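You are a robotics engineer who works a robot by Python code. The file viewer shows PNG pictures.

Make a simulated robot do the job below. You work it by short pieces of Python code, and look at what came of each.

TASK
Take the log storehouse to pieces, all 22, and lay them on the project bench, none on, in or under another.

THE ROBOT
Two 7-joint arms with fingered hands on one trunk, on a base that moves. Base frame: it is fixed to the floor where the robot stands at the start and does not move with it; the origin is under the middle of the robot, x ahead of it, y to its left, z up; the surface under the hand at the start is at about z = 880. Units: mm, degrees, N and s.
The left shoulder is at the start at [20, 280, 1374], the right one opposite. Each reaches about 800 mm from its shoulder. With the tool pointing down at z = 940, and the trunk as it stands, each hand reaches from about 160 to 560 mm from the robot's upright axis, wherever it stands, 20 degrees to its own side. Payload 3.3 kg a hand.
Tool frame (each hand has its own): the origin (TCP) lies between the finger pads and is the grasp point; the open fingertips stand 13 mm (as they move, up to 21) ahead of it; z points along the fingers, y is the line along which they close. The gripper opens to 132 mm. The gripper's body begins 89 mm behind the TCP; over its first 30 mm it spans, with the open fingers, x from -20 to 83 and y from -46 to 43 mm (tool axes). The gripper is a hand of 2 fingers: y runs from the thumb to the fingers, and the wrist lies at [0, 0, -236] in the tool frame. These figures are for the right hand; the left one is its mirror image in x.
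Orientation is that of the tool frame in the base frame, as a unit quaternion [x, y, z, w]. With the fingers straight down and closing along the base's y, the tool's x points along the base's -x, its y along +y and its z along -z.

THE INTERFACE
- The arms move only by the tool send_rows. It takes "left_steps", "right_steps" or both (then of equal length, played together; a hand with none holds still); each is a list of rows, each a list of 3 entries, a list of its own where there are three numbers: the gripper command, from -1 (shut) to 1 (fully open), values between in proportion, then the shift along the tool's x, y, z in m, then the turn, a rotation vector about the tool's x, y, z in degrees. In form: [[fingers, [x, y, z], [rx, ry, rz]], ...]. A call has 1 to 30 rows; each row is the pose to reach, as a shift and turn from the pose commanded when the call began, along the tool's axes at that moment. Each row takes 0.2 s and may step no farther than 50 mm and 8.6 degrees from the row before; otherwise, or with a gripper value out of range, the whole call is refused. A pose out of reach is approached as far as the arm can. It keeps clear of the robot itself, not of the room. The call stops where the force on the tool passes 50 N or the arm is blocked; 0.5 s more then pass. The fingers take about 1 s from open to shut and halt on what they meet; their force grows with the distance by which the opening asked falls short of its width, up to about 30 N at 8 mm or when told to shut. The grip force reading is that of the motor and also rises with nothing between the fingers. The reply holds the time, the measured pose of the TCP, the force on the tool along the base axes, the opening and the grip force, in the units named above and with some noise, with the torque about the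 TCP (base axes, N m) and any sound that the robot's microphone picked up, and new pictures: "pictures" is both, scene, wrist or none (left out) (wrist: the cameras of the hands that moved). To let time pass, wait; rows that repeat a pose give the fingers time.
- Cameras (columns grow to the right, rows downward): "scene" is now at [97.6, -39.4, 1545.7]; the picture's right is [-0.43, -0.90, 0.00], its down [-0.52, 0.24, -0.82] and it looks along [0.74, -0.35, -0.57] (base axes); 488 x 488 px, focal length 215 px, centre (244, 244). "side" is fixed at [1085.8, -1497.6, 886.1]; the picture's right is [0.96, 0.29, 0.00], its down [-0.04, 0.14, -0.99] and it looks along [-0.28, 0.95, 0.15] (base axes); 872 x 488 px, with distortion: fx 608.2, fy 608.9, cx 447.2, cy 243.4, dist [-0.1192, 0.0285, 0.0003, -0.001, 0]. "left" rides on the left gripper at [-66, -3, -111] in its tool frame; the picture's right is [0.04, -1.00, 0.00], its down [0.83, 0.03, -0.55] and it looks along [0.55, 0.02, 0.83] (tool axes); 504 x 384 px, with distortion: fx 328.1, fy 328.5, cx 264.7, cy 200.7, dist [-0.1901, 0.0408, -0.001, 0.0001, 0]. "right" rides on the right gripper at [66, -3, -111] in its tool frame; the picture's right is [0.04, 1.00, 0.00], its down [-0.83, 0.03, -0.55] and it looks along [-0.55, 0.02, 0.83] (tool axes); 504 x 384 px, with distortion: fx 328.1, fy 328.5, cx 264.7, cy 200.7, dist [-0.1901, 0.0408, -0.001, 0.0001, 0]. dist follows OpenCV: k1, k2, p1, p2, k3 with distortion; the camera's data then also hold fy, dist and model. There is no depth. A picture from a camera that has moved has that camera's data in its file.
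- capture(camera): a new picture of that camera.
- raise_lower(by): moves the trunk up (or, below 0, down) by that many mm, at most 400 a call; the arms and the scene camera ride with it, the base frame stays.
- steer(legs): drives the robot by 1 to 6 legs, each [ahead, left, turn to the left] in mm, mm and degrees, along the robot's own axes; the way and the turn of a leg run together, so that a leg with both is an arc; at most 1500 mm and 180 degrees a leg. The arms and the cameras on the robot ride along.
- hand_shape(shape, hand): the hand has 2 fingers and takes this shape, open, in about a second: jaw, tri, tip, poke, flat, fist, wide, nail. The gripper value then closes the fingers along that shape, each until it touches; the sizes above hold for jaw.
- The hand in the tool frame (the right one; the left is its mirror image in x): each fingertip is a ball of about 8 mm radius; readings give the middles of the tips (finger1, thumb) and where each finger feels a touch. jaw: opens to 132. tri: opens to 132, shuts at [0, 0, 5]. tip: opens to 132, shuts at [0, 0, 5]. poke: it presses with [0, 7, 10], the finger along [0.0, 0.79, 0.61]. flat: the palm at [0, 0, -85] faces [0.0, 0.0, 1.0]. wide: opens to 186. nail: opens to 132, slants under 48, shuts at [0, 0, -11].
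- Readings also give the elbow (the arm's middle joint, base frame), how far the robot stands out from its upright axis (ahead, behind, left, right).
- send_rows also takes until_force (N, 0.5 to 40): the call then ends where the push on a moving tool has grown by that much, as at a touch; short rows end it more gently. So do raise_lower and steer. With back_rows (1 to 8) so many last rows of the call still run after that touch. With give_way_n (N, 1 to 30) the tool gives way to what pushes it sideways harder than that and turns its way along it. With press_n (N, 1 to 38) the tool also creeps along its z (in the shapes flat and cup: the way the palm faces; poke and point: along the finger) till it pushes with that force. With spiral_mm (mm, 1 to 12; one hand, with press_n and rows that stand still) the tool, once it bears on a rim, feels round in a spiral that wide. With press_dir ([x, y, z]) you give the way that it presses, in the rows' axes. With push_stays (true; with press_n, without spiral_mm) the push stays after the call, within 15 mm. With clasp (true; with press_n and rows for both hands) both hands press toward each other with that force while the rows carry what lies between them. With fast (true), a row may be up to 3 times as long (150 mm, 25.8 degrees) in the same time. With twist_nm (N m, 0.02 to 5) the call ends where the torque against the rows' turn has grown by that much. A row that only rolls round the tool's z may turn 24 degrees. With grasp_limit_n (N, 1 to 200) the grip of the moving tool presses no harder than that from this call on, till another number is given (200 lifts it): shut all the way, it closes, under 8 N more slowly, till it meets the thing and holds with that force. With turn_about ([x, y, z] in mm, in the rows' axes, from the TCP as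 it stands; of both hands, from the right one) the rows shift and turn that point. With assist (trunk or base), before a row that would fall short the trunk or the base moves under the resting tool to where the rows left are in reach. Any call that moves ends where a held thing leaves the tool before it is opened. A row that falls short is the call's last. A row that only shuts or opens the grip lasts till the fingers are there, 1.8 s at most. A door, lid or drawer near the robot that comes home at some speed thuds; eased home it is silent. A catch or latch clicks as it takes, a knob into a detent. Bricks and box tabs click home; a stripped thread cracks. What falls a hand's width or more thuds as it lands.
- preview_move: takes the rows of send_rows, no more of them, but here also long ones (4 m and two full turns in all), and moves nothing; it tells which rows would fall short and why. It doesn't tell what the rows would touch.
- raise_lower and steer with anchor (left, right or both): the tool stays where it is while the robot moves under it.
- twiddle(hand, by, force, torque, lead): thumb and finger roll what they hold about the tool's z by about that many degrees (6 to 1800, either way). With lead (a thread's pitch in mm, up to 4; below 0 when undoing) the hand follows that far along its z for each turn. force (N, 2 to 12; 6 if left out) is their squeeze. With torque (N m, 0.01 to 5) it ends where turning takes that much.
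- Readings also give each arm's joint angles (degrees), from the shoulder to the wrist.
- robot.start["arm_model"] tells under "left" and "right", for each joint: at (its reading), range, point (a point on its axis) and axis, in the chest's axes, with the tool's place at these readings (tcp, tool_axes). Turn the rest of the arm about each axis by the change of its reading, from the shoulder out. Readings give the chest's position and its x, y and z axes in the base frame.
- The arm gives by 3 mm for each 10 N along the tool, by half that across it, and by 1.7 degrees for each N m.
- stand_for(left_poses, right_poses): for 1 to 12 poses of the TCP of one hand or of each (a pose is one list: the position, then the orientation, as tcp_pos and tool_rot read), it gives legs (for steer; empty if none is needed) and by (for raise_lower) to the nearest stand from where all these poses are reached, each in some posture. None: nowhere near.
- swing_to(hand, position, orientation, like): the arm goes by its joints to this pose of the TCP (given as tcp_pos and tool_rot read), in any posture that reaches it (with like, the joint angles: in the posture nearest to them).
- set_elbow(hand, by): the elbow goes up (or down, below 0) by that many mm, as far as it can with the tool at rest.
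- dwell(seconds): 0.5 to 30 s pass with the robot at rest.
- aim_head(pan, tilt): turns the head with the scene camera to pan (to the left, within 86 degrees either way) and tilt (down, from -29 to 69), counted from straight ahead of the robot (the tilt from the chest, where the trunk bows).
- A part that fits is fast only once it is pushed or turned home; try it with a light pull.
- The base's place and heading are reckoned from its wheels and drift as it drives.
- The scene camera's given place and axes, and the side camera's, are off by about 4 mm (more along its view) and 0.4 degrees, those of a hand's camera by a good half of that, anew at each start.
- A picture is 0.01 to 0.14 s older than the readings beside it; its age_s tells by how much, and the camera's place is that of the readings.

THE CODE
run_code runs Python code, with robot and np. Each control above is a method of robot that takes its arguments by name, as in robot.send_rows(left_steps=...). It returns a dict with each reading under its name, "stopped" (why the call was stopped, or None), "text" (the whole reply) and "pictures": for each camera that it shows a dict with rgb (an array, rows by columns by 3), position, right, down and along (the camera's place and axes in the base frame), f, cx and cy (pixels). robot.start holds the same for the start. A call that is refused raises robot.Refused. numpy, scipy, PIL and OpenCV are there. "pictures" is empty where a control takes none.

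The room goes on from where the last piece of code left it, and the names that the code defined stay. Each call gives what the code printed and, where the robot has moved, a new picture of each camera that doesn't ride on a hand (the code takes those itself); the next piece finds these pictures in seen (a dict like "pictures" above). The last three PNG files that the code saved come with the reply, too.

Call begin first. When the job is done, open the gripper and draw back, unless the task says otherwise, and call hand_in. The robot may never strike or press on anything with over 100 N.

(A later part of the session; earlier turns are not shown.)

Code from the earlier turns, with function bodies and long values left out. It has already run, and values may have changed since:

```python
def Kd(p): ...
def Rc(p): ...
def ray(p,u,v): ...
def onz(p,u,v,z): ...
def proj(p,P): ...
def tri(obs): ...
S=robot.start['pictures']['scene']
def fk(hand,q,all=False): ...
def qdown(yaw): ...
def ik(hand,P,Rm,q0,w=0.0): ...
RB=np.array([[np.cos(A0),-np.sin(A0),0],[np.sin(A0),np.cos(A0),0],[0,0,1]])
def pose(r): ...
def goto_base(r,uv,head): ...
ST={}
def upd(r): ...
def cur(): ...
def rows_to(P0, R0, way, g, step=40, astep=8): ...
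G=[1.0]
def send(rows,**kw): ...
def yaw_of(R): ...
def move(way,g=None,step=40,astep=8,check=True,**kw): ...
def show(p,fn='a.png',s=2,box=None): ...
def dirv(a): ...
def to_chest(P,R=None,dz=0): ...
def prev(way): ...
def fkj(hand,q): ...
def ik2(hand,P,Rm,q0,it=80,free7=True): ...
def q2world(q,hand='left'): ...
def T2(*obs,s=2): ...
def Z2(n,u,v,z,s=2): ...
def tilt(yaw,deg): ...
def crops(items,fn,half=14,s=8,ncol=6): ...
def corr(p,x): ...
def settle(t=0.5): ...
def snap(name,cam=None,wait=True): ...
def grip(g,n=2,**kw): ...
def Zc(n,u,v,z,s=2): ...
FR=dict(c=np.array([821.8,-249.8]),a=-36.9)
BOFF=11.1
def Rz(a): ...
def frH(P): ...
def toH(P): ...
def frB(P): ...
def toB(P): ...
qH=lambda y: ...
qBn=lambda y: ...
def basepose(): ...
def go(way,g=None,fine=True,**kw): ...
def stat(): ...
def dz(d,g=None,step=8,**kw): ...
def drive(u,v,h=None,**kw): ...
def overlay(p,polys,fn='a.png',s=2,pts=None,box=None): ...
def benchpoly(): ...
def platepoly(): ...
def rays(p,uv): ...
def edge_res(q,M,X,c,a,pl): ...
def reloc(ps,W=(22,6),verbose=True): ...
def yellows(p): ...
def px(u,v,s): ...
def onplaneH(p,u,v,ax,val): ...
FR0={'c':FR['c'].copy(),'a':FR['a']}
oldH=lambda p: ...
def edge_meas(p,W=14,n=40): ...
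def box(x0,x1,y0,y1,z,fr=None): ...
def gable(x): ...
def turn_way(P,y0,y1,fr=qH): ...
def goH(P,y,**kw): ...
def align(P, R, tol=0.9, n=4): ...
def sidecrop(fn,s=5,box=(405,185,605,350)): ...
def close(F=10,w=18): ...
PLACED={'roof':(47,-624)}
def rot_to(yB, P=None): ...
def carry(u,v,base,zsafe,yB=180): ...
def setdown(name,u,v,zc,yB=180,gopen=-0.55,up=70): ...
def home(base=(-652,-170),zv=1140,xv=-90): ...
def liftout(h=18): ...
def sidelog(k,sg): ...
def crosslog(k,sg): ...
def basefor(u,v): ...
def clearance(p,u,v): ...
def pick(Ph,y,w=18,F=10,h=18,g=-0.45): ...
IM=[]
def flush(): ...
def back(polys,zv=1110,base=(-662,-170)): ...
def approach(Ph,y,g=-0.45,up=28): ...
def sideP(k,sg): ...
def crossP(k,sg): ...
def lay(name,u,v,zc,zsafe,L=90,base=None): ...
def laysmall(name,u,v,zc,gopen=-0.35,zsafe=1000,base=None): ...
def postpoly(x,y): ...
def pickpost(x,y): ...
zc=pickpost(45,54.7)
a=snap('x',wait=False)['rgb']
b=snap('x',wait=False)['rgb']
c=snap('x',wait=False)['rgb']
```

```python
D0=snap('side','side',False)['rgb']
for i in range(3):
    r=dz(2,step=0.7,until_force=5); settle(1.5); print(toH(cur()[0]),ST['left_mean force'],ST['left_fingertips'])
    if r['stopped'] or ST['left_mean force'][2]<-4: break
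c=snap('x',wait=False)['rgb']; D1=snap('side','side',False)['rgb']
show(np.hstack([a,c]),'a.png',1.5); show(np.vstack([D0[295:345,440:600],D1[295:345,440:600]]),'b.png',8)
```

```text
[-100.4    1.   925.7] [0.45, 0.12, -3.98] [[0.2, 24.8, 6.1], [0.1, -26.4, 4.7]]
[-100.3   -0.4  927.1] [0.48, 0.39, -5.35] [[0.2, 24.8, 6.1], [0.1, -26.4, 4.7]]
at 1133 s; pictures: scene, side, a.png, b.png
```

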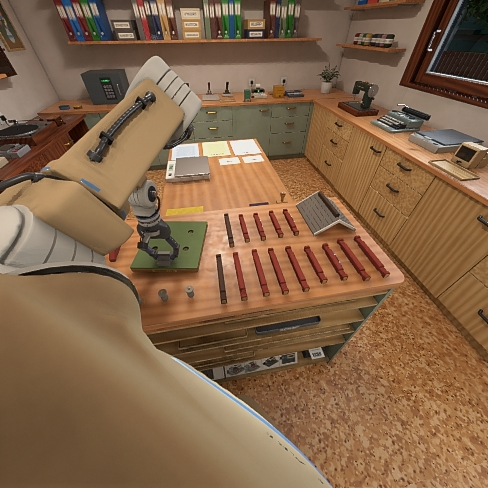

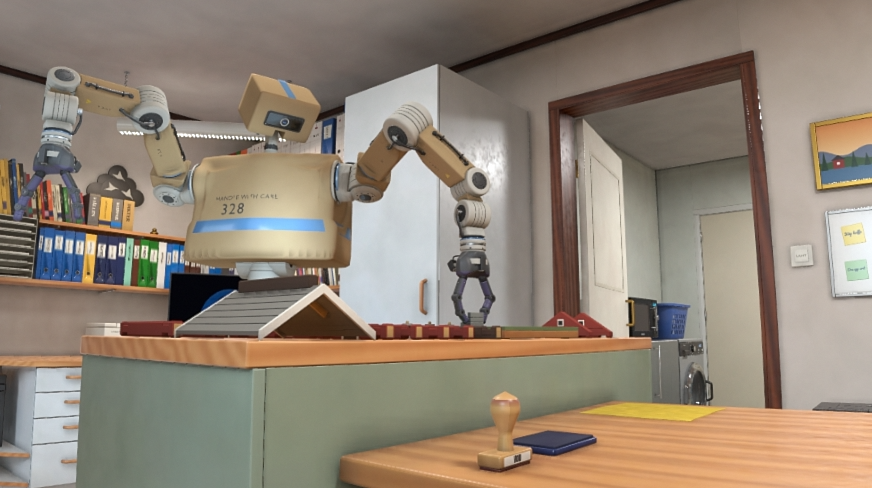

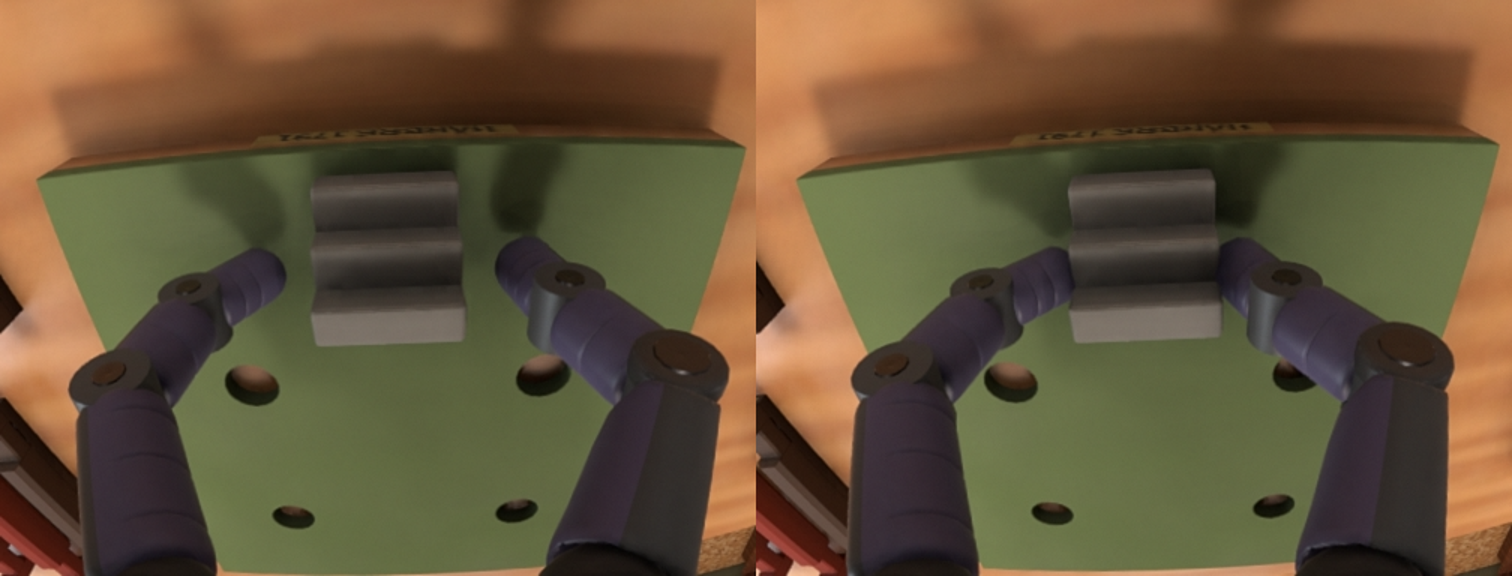

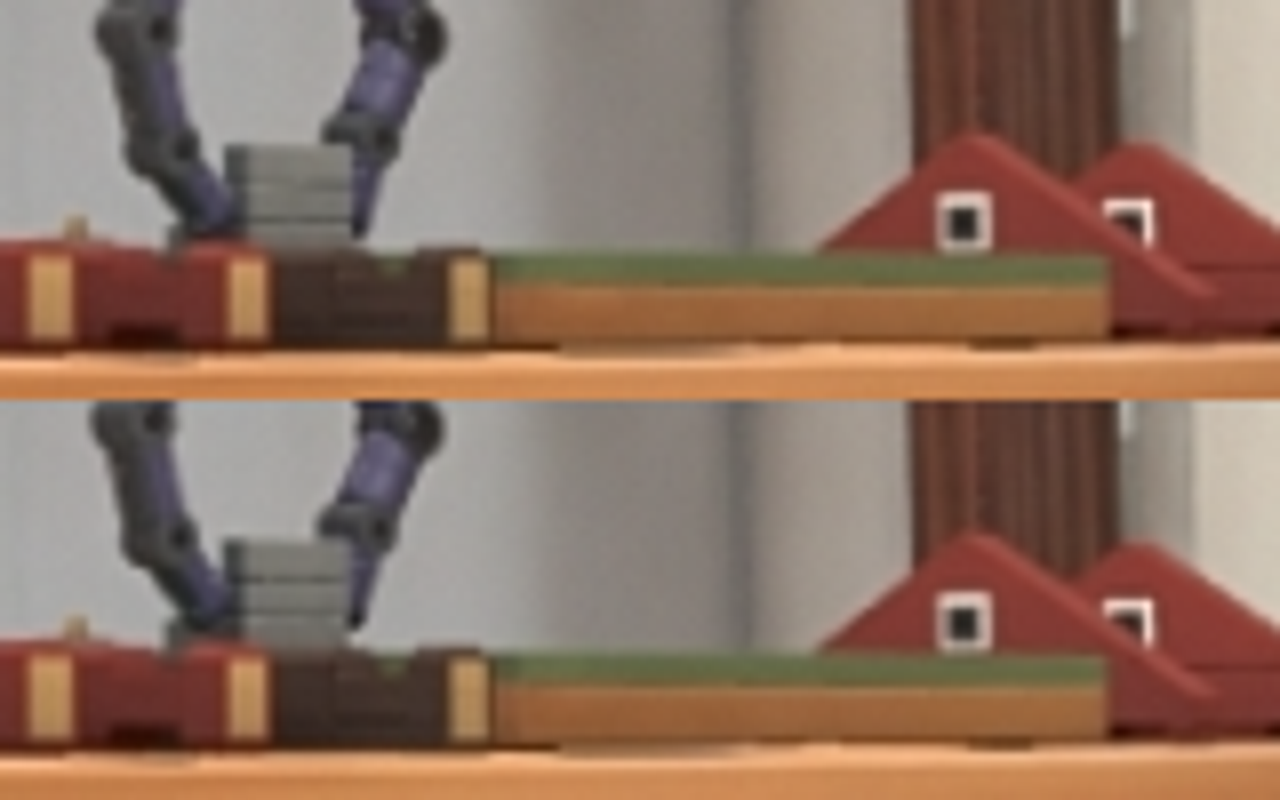

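```python
for i in range(4):
    r=dz(-1.4,step=0.7); settle(1); print(toH(cur()[0]),ST['left_mean force'])
    if ST['left_mean force'][2]>-1.5: break
gn=ST['left_finger_gap']/66-1
G[0]=-0.1; send([[float(g),[0,0,0],[0,0,0]] for g in (gn-0.04,gn+0.03,gn+0.12,-0.2,-0.1,-0.1)]); settle()
dz(30,step=6); dz(60,step=15)
p=home(basepose()[:2],zv=1070); overlay(p,[platepoly()],'a.png')
print(PLACED)
```

```text
[-101.1   -1.1  925.8] [-0.42, 0.91, -4.86]
[-100.9    0.8  925.5] [-1.56, 0.99, -1.76]
[-101.2    0.8  925. ] [0.46, -0.14, 1.19]
reloc shift [-2.4 -0.5] da 0.26 n [40 27 40 40] edge res [ 0.3 -0.6  0.2 -0.2] mad 0.26
base [-699.5 -127.3  -54.9]
{'roof': (47, -624), 'gableF': (np.float64(31.0), np.float64(296.0)), 'gableB': (np.float64(25.0), np.float64(203.0)), 'S3R': (np.float64(-192.0), np.float64(-681.0)), 'S3L': (np.float64(-192.0), np.float64(-617.0)), 'C3F': (np.float64(-190.0), np.float64(-546.0)), 'C3B': (np.float64(-192.0), np.float64(-473.0)), 'S2R': (np.float64(-192.0), np.float64(-409.0)), 'S2L': (np.float64(-192.0), np.float64(-346.0)), 'C2F': (np.float64(35.0), np.float64(-465.0)), 'C2B': (np.float64(36.0), np.float64(-402.0)), 'S1R': (np.float64(-190.0), np.float64(-283.0)), 'S1L': (np.float64(-191.0), np.float64(-218.0)), 'C1F': (np.float64(36.0), np.float64(-336.0)), 'C1B': (np.float64(35.0), np.float64(-276.0)), 'sillR': (np.float64(-190.0), np.float64(-158.0)), 'sillL': (np.float64(34.0), np.float64(-211.0)), 'postFR': (np.float64(-231.0), np.float64(-61.0)), 'postBR': (np.float64(-231.0), np.float64(15.0)), 'postFL': (np.float64(-230.0), np.float64(91.0)), 'postBL': (np.float64(-230.0), np.float64(171.0))}
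at 1148 s; pictures: scene, side, a.png
```

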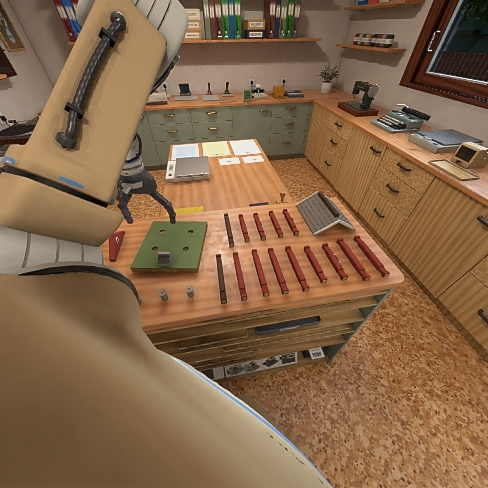

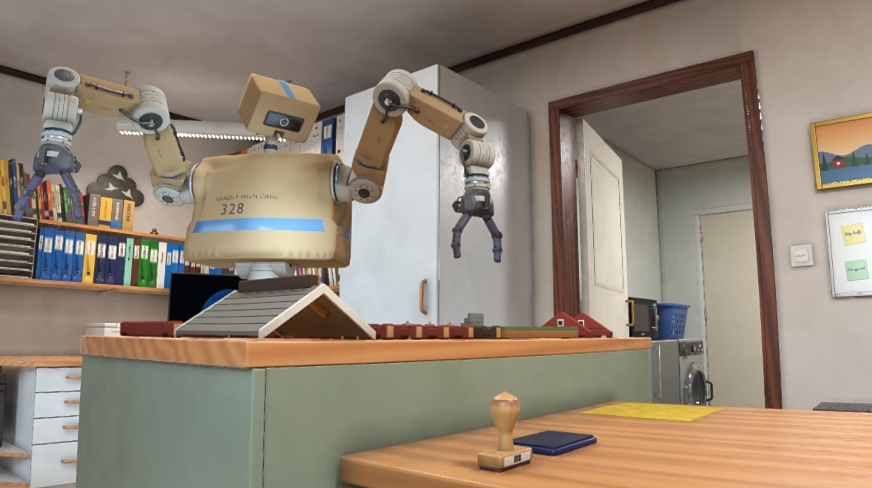

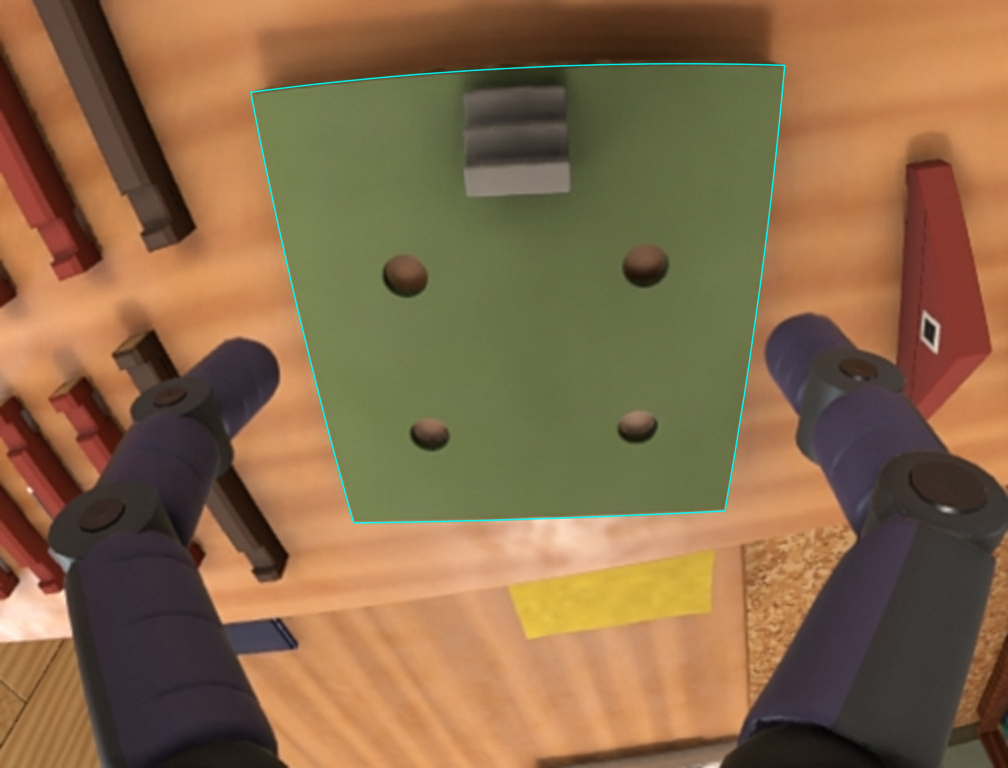

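```python
def old_on_u(p,u,v,U):
    o=np.array(p['position'])@RB; r=ray(p,u,v)@RB; X=o+r*(U-o[0])/r[0]; return X-[840,129,0]
for a,b in [(350,492),(278,388),(235,332),(195,268),(145,192)]: print(old_on_u(S,90+a/5,320+b/5,560))
for a,b in [(357,470),(730,443),(353,385),(727,365)]: print('sheet',onz(S,90+a/5,320+b/5,60)@RB-[840,129,0])
FRn={'c':FR['c'].copy(),'a':FR['a']}; FR.update(FR0)
print('chair',toB(Zc('b1',545,740,30)),toB(Zc('b1',550,665,30)),toB(Zc('b1',632,705,30)),'cabinet',toB(Zc('b1',430,760,0)),toB(Zc('b1',320,570,0)))
FR.update(FRn)
pr=snap('r','right',False); show(pr,'a.png',1.5); print(ST['stands out'])
```

```text
[-280.   322.    38.7]
[-280.   328.   326.9]
[-280.   334.3  452.3]
[-280.   333.1  575.2]
[-280.   333.8  700.2]
sheet [-266.4  313.1   60. ]
sheet [-262.7 -108.3   60. ]
sheet [-181.9  339.6   60. ]
sheet [-183.8 -106.4   60. ]
chair [-2207.5   438.9    30. ] [-1723.6   324.1    30. ] [-2036.7    91.     30. ] cabinet [-2338.6   940.6     0. ] [-1175.1   901.3     0. ]
[515.0, 291.0, 648.0, 404.0]
at 1148 s; pictures: a.png
```

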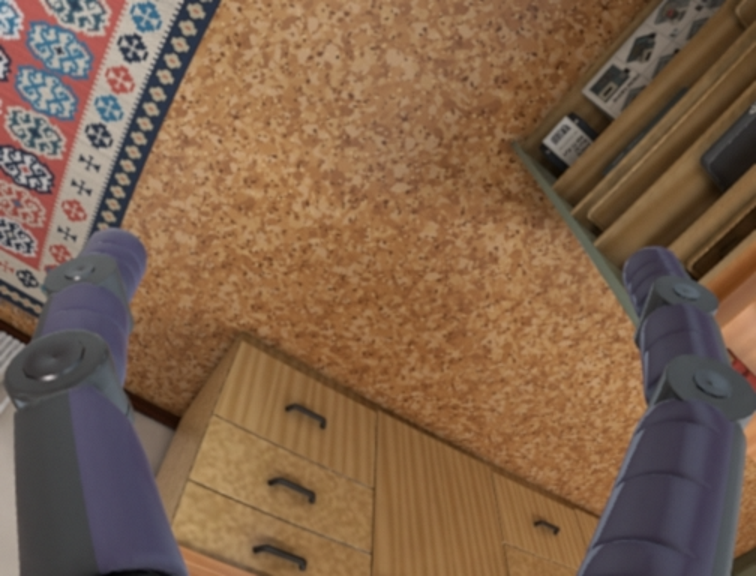

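```python
r=drive(-1040,-50); settle(); print(basepose()); stat()
assert toB(cur()[0])[0]<-405
r=upd(robot.raise_lower(by=-280,until_force=8)); print(r['stopped'],ST['chest position'],ST['chest axes'],ST['trunk travel left (down, up)']); stat(); print(toB(ST['left_elbow']))
```

```text
[-1040.6   -51.1   -55.2]
H [-436.3   11.4 1069.5] B [-426.    95.2] yawH 179.5 q [129.2, 14.0, 105.0, 109.2, 52.8, 27.0, 96.2] F [-0.7, -0.5, -0.1] T [-0.01, 0.01, 0.04] gap 104.4 grip 0.0
None [-85.7, 162.4, 1020.7] [[0.0387, -0.9938, -0.1047], [0.9991, 0.04, -0.0105], [0.0146, -0.1042, 0.9945]] [-301.0, 460.0]
H [-437.4   11.3  790.4] B [-427.1   95.2] yawH 179.5 q [127.6, 14.3, 95.5, 110.8, 65.0, 23.1, 94.7] F [1.3, 0.3, -0.2] T [0.02, 0.0, -0.05] gap 104.4 grip 0.0
[-567.2  -61.5 1162. ]
at 1169 s; pictures: scene, side
```

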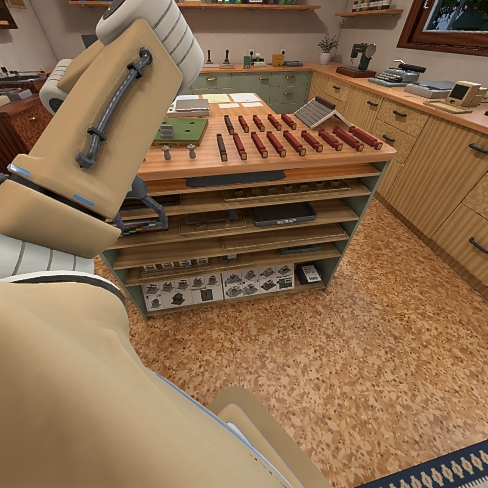

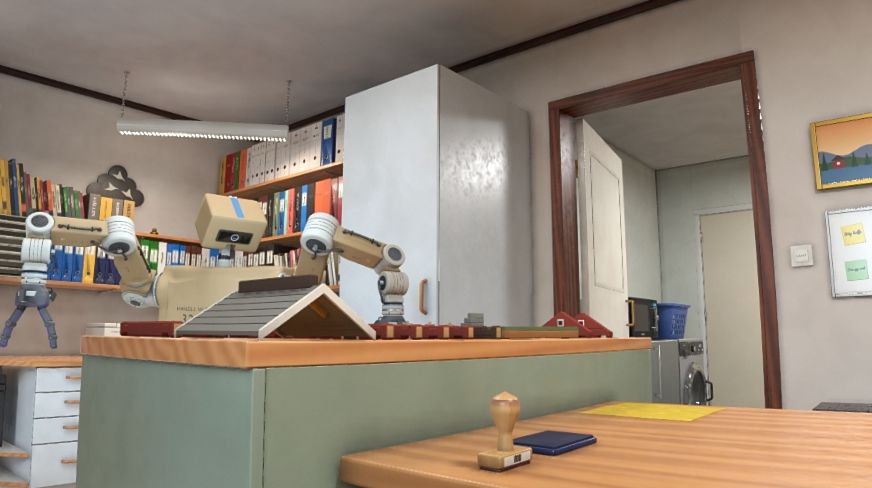

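```python
r=upd(robot.raise_lower(by=-200,until_force=8)); print(r['stopped'],toB(ST['chest position']),ST['chest axes'],ST['trunk travel left (down, up)']); stat(); print(toB(ST['left_elbow']))
Rt=lambda t:tilt(FR['a']+BOFF+180,t)
for P,t in [([-400,100,420],10),([-380,100,330],15),([-370,100,280],18)]: print(P,prev([(frB(P),Rt(t))]))
```

```text
None [-999.1  -94.8  821.4] [[0.0351, -0.9551, -0.2944], [0.9991, 0.04, -0.0106], [0.0219, -0.2937, 0.9556]] [-101.0, 660.0]
H [-437.     9.5  591.3] B [-427.    93.4] yawH 179.5 q [131.6, 17.3, 84.5, 114.9, 77.2, 19.6, 88.0] F [0.8, 0.1, -0.5] T [0.01, 0.02, 0.0] gap 104.4 grip 0.0
[-531.5  -92.   928.7]
[-400, 100, 420] every row is in reach
[-380, 100, 330] every row is in reach
[-370, 100, 280] every row is in reach
at 1182 s; pictures: scene, side
```

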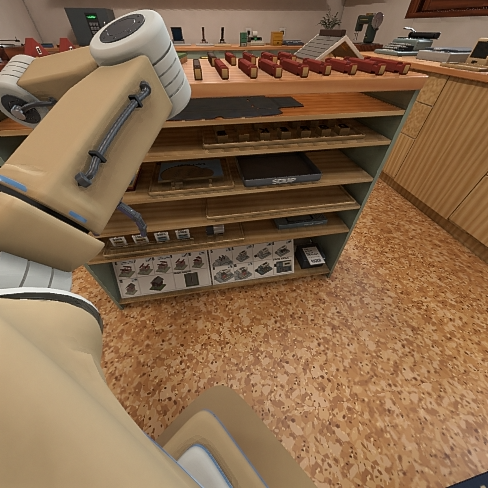

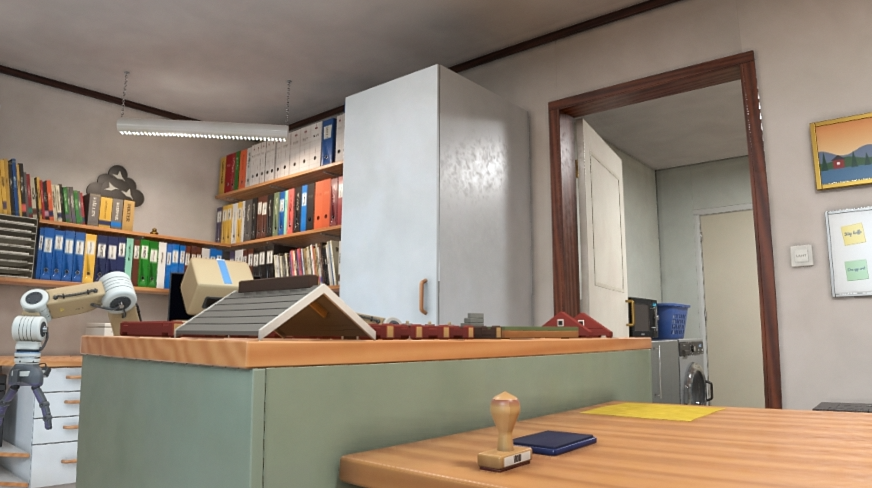

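```python
r=go([(frB([-410,100,420]),Rt(10)),(frB([-385,100,300]),Rt(20))],g=1,fine=False,step=25); stat(); print(toB(ST['left_elbow']))
p=snap('sheet'); show(p['rgb'][::-1,::-1],'a.png',3)
```

```text
H [-395.5   25.4  299.3] B [-383.2  101. ] yawH -168.7 q [89.5, 25.3, 136.8, 93.7, 40.6, -36.3, 121.2] F [-0.5, 0.0, -0.1] T [0.0, 0.0, 0.0] gap 131.8 grip 0.1
[-512.7  -72.5  717.7]
at 1186 s; pictures: scene, side, a.png
```

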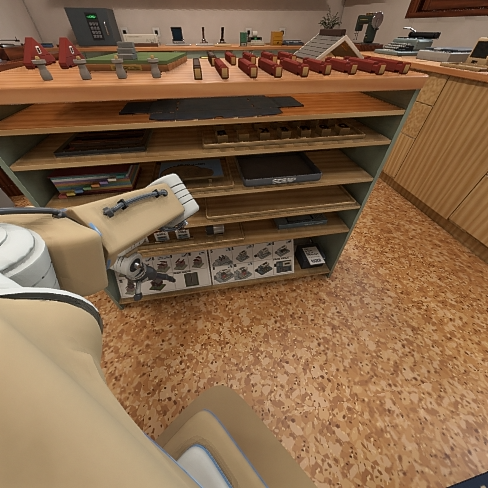

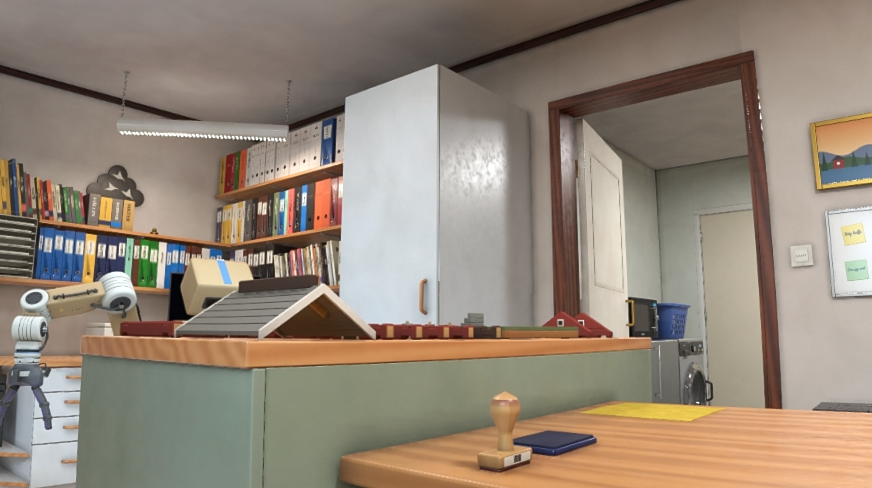

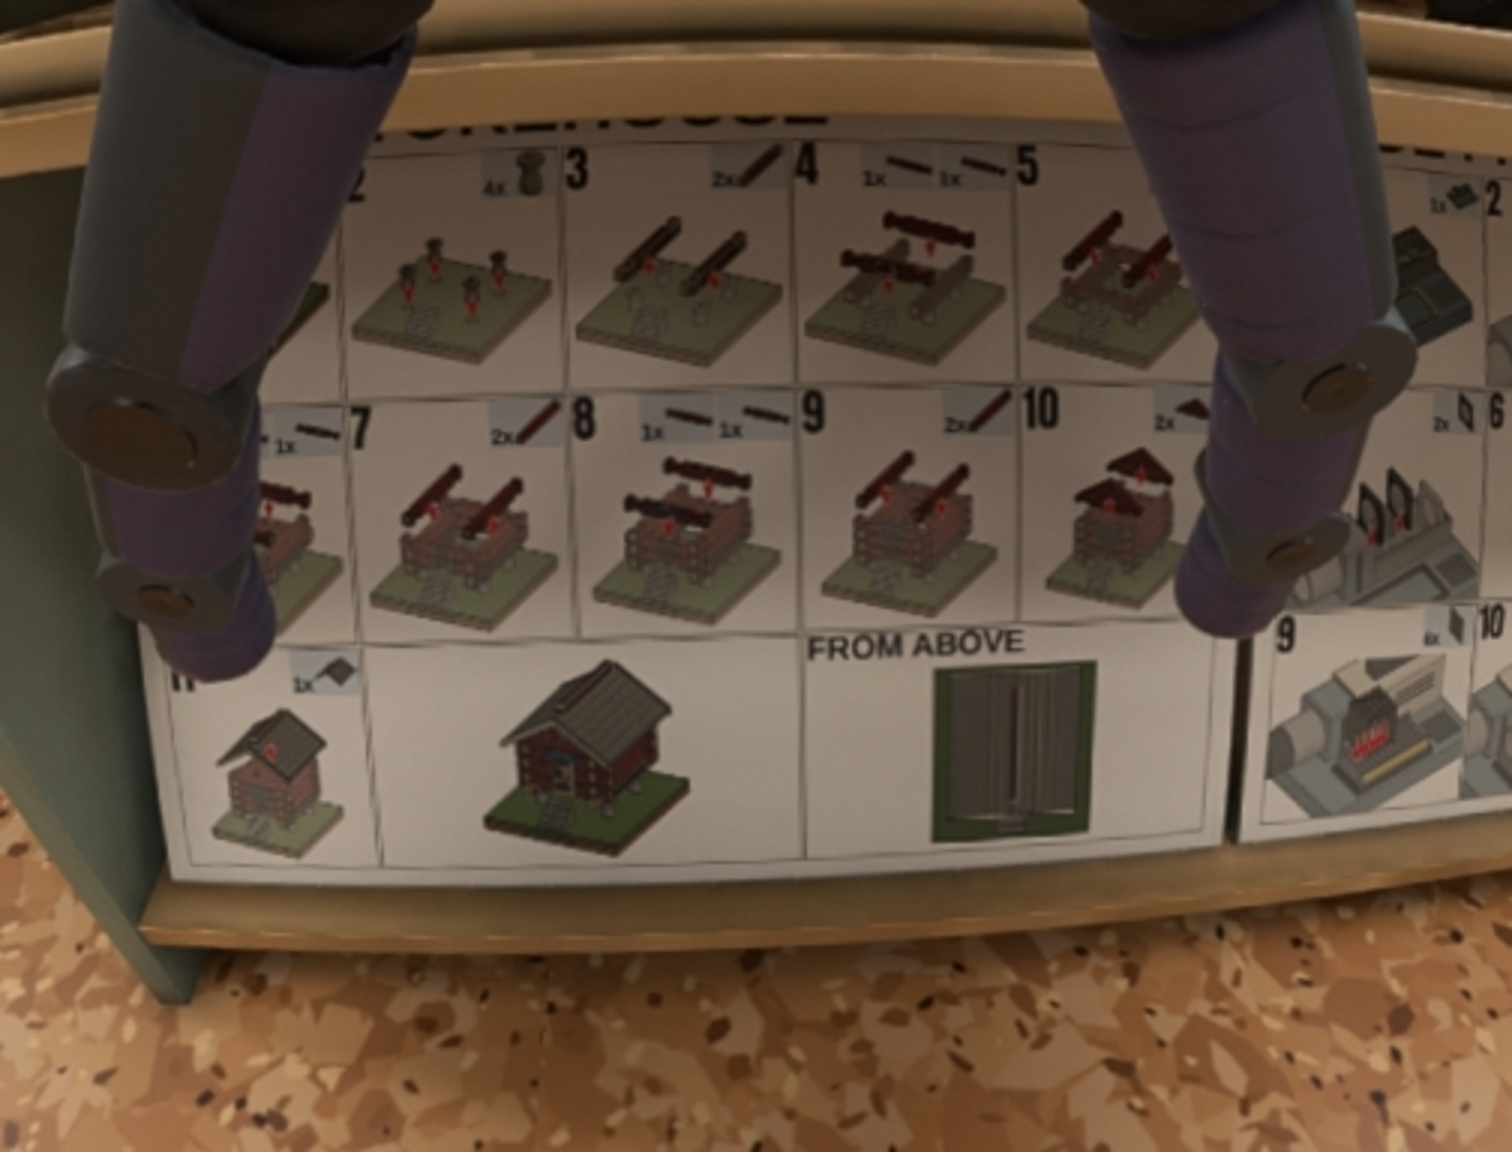

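```python
r=go([(frB([-385,200,290]),Rt(25))],fine=False,step=25); stat()
p=snap('sheet2'); show(p['rgb'][::-1,::-1][:230,60:400],'a.png',4)
```

```text
H [-415.7  121.9  286.5] B [-384.5  199.6] yawH -169.1 q [68.2, 29.1, 131.5, 84.7, 48.5, -53.2, 127.9] F [-0.1, 0.0, 0.8] T [-0.01, 0.0, -0.03] gap 131.8 grip 0.0
at 1189 s; pictures: scene, side, a.png
```

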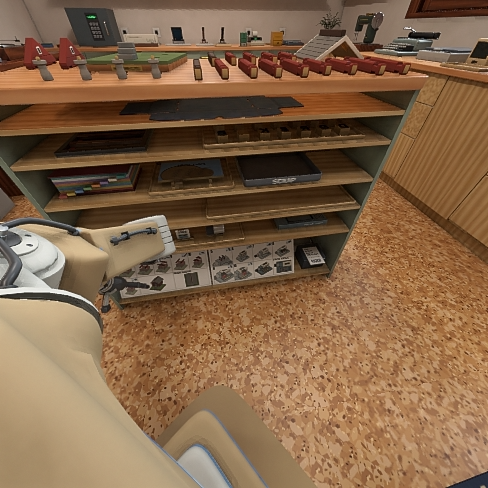

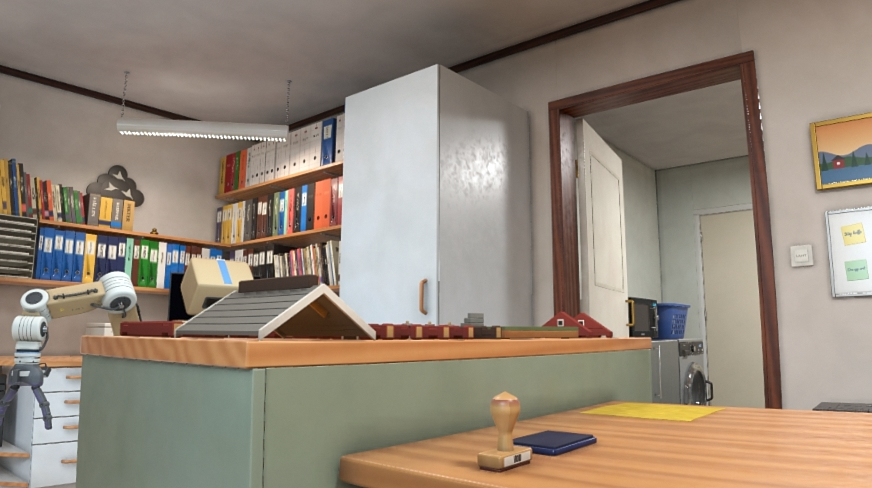

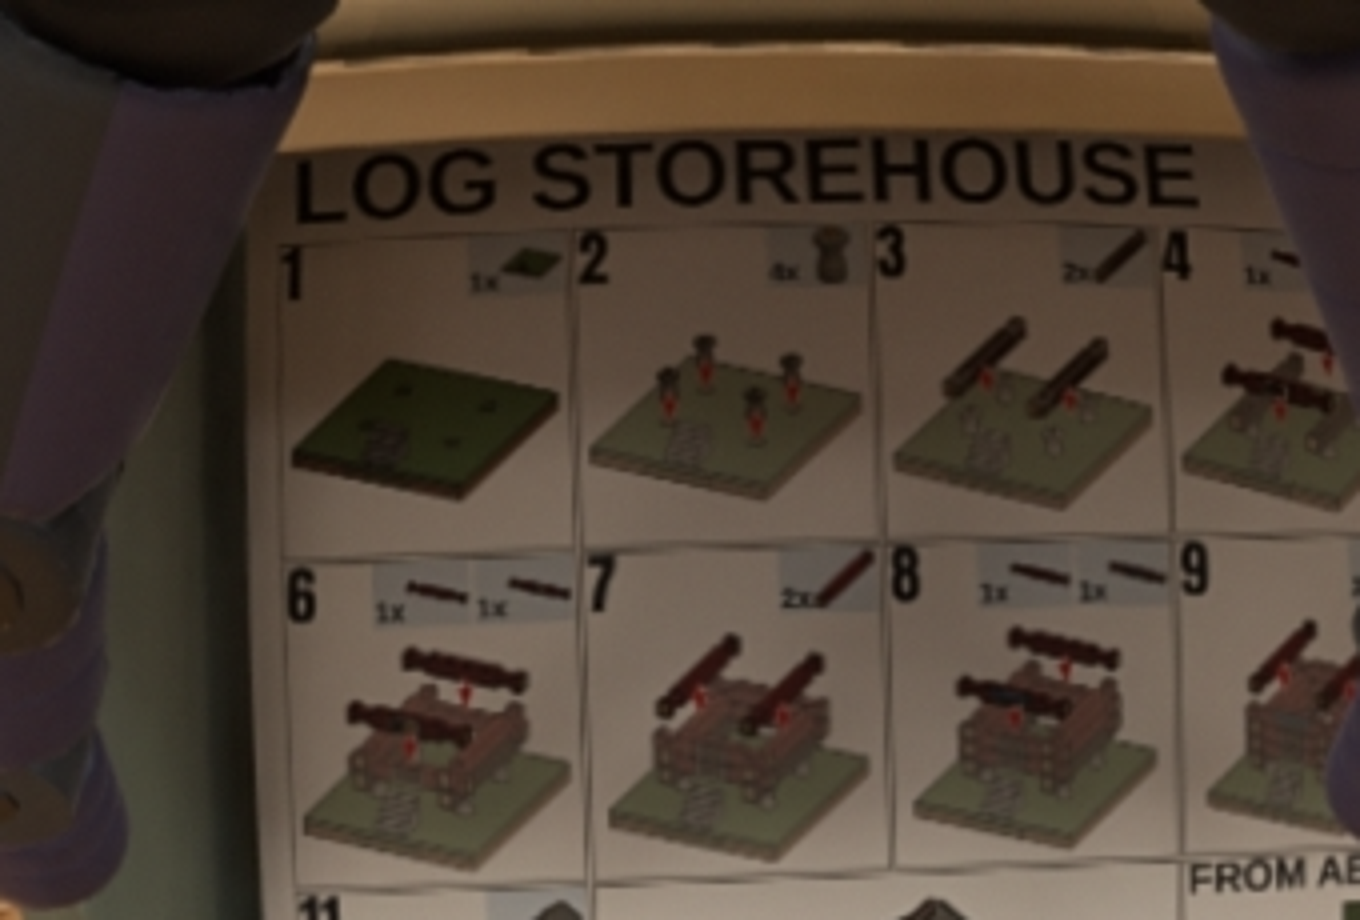

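```python
r=go([(frB([-410,110,400]),Rt(12)),(frB([-440,95,590]),qBn(175))],fine=False,step=25); stat()
for by in (240,300):
    r=upd(robot.raise_lower(by=by,until_force=8)); print(r['stopped'],ST['chest position']); stat()
    assert not r['stopped'] and toB(cur()[0])[0]<-410
r=go([(frB([-420,90,1190]),qBn(180))],fine=False)
r=drive(-900,-40); settle(); stat()
p1=snap('end1'); show(p1['rgb'][::-1,::-1],'a.png',2.5)
r=drive(-900,-560); settle(); stat()
p2=snap('end2'); show(p2['rgb'][::-1,::-1],'b.png',2.5)
```

```text
H [-451.9    7.7  592.9] B [-442.    94.5] yawH -173.8 q [137.9, 15.4, 87.5, 120.1, 68.5, 21.6, 89.9] F [-0.9, -0.4, -0.2] T [-0.01, 0.0, 0.03] gap 131.8 grip 0.1
None [-86.0, 167.7, 1058.5]
H [-451.4    7.7  832.1] B [-441.4   94.4] yawH -173.8 q [122.1, 12.0, 90.8, 113.4, 72.1, 21.3, 101.5] F [-0.4, -1.3, -0.1] T [-0.03, 0.05, 0.04] gap 131.8 grip 0.1
None [-83.1, 187.3, 1358.6]
H [-450.2   10.3 1131.8] B [-439.7   96.8] yawH -173.8 q [115.8, 10.6, 91.5, 111.0, 74.0, 20.8, 106.0] F [-0.3, 0.3, -0.5] T [-0.03, 0.04, 0.03] gap 131.8 grip 0.1
H [-290.5   42.3 1188.1] B [-276.9   97.4] yawH -169.1 q [127.9, 13.1, 93.4, 100.7, 69.3, 33.6, 116.3] F [0.7, 0.5, -0.5] T [-0.02, 0.0, 0.01] gap 131.8 grip 0.1
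H [-179.3 -481.8 1188.9] B [-268.7 -438.3] yawH -169.6 q [127.9, 13.0, 93.4, 100.7, 69.3, 33.6, 116.3] F [-0.5, 0.3, 0.2] T [0.0, 0.01, 0.0] gap 131.8 grip 0.0
at 1238 s; pictures: scene, side, a.png, b.png
```

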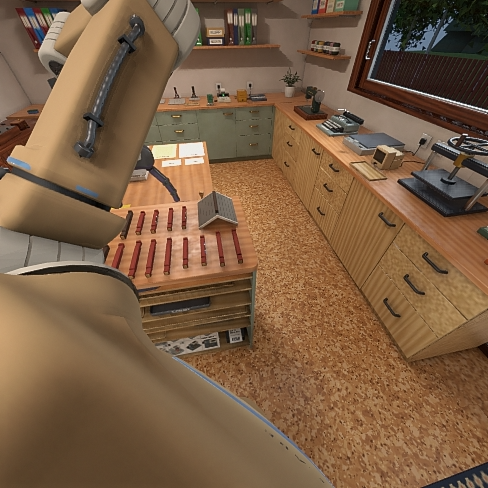

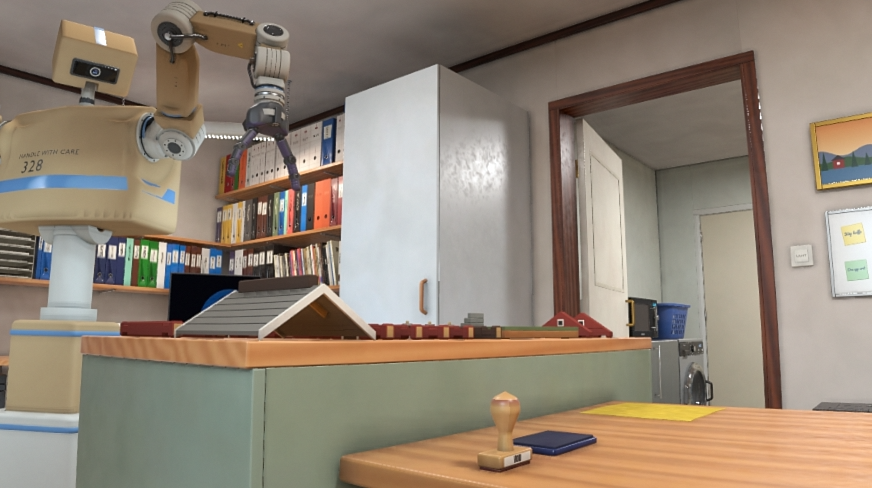

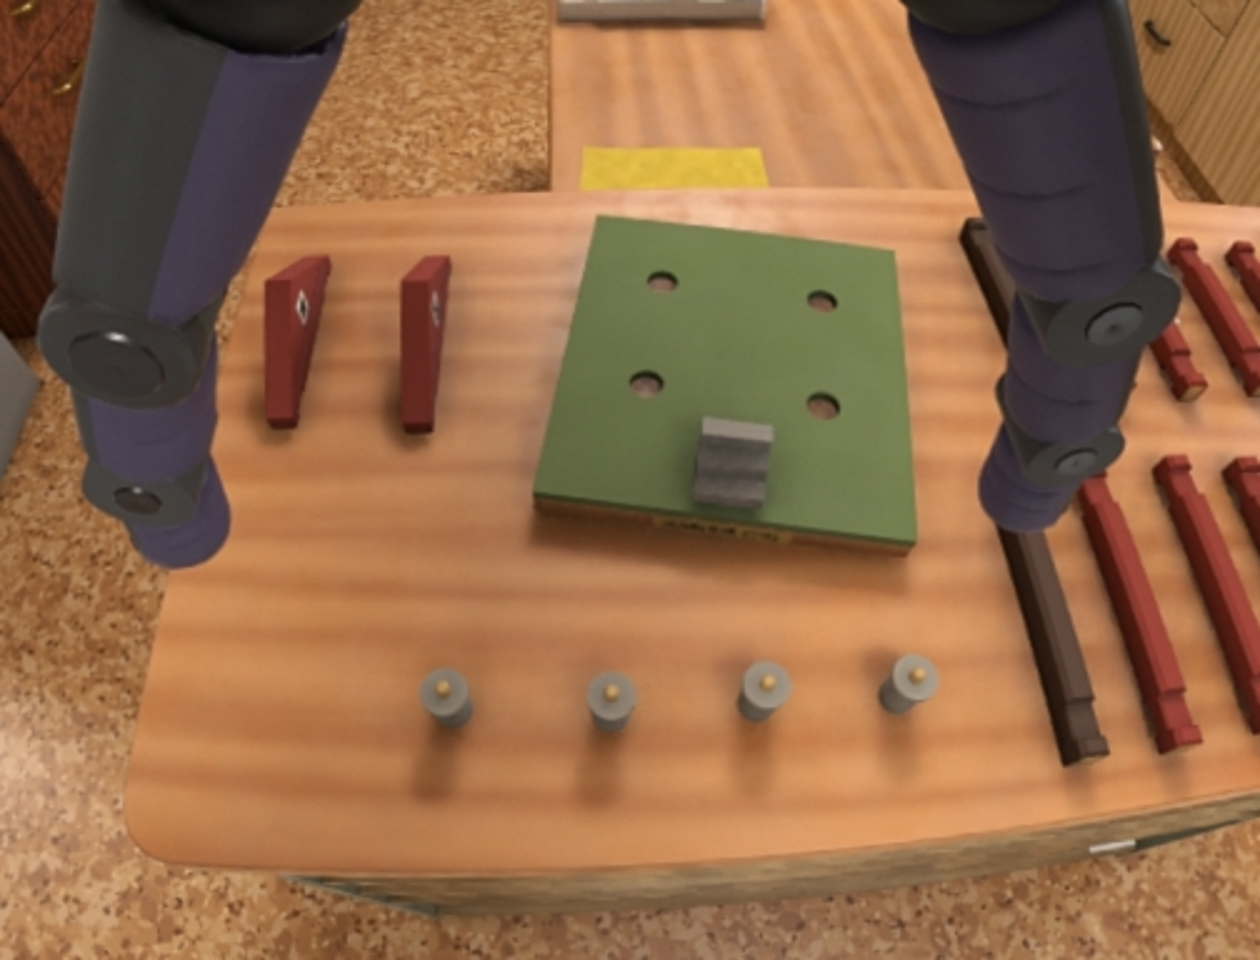

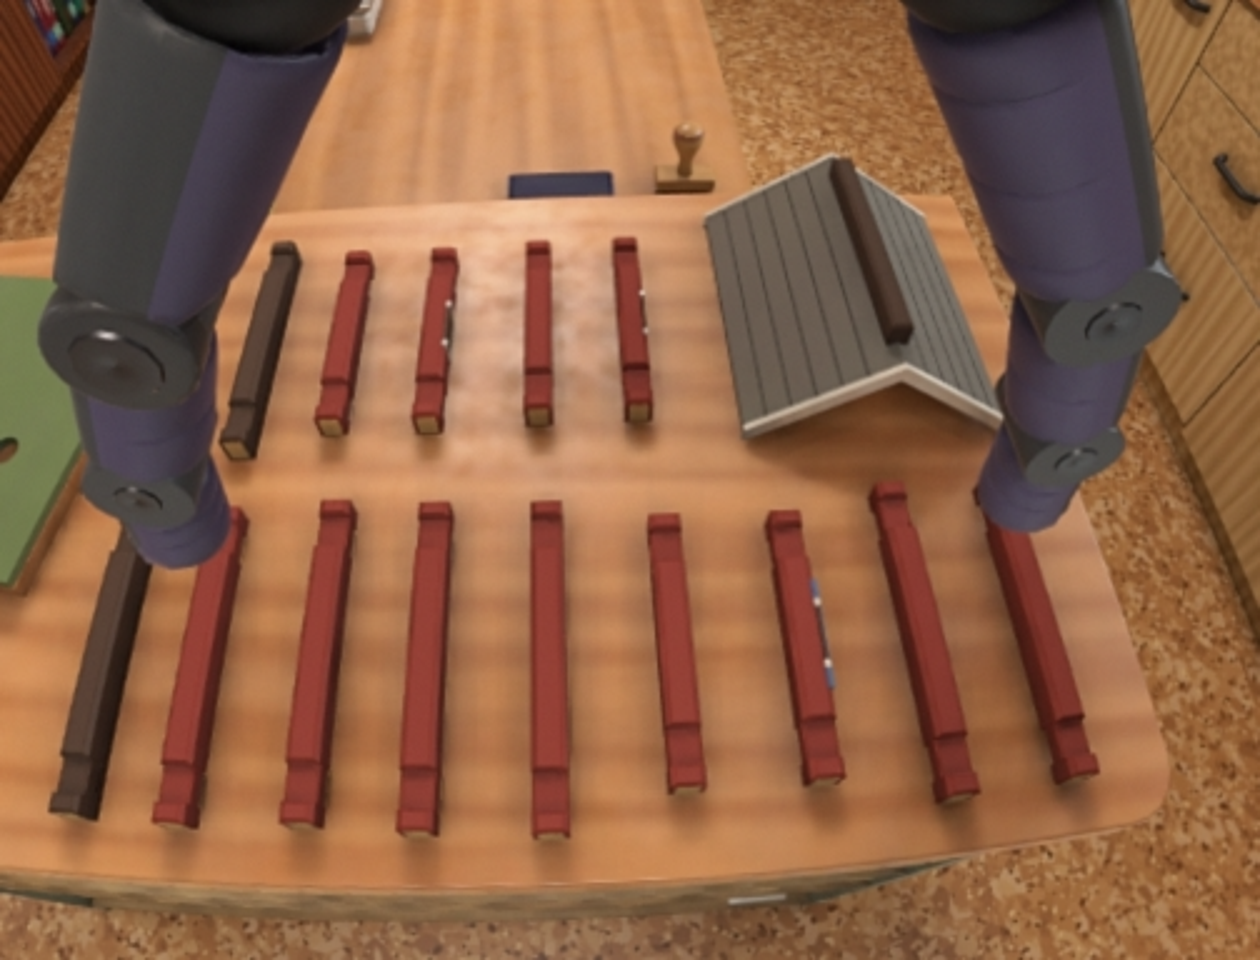

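```python
r=drive(-1040,-400); settle(2); stat(); print(ST['left_finger_gap'],ST['right_finger_gap'])
```

```text
H [-358.4 -345.5 1191.1] B [-418.2 -270.1] yawH -169.3 q [128.2, 10.4, 91.8, 104.4, 69.6, 33.2, 114.7] F [0.6, 0.4, 0.3] T [-0.01, 0.01, -0.02] gap 131.8 grip 0.1
131.8 131.9
at 1242 s; pictures: scene, side
```

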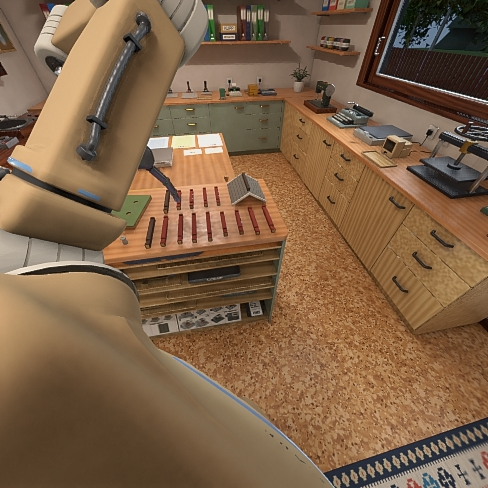

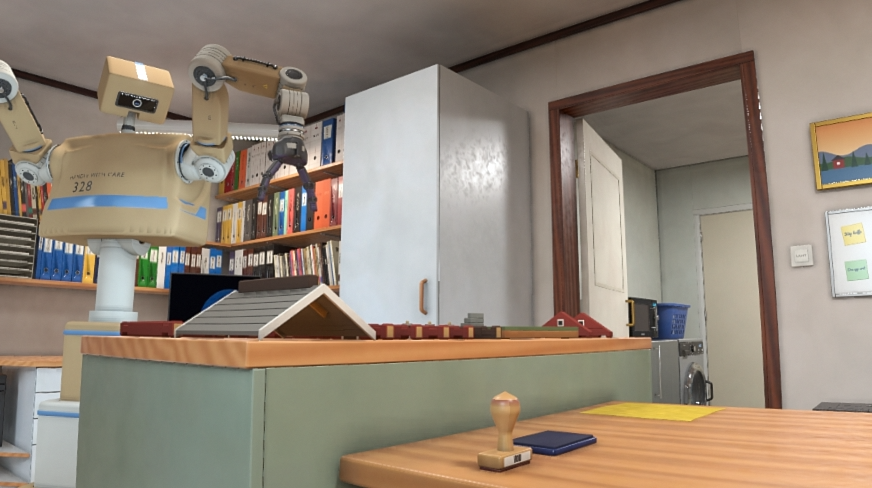

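Request:
hand_in()

```text
Handed in.
```

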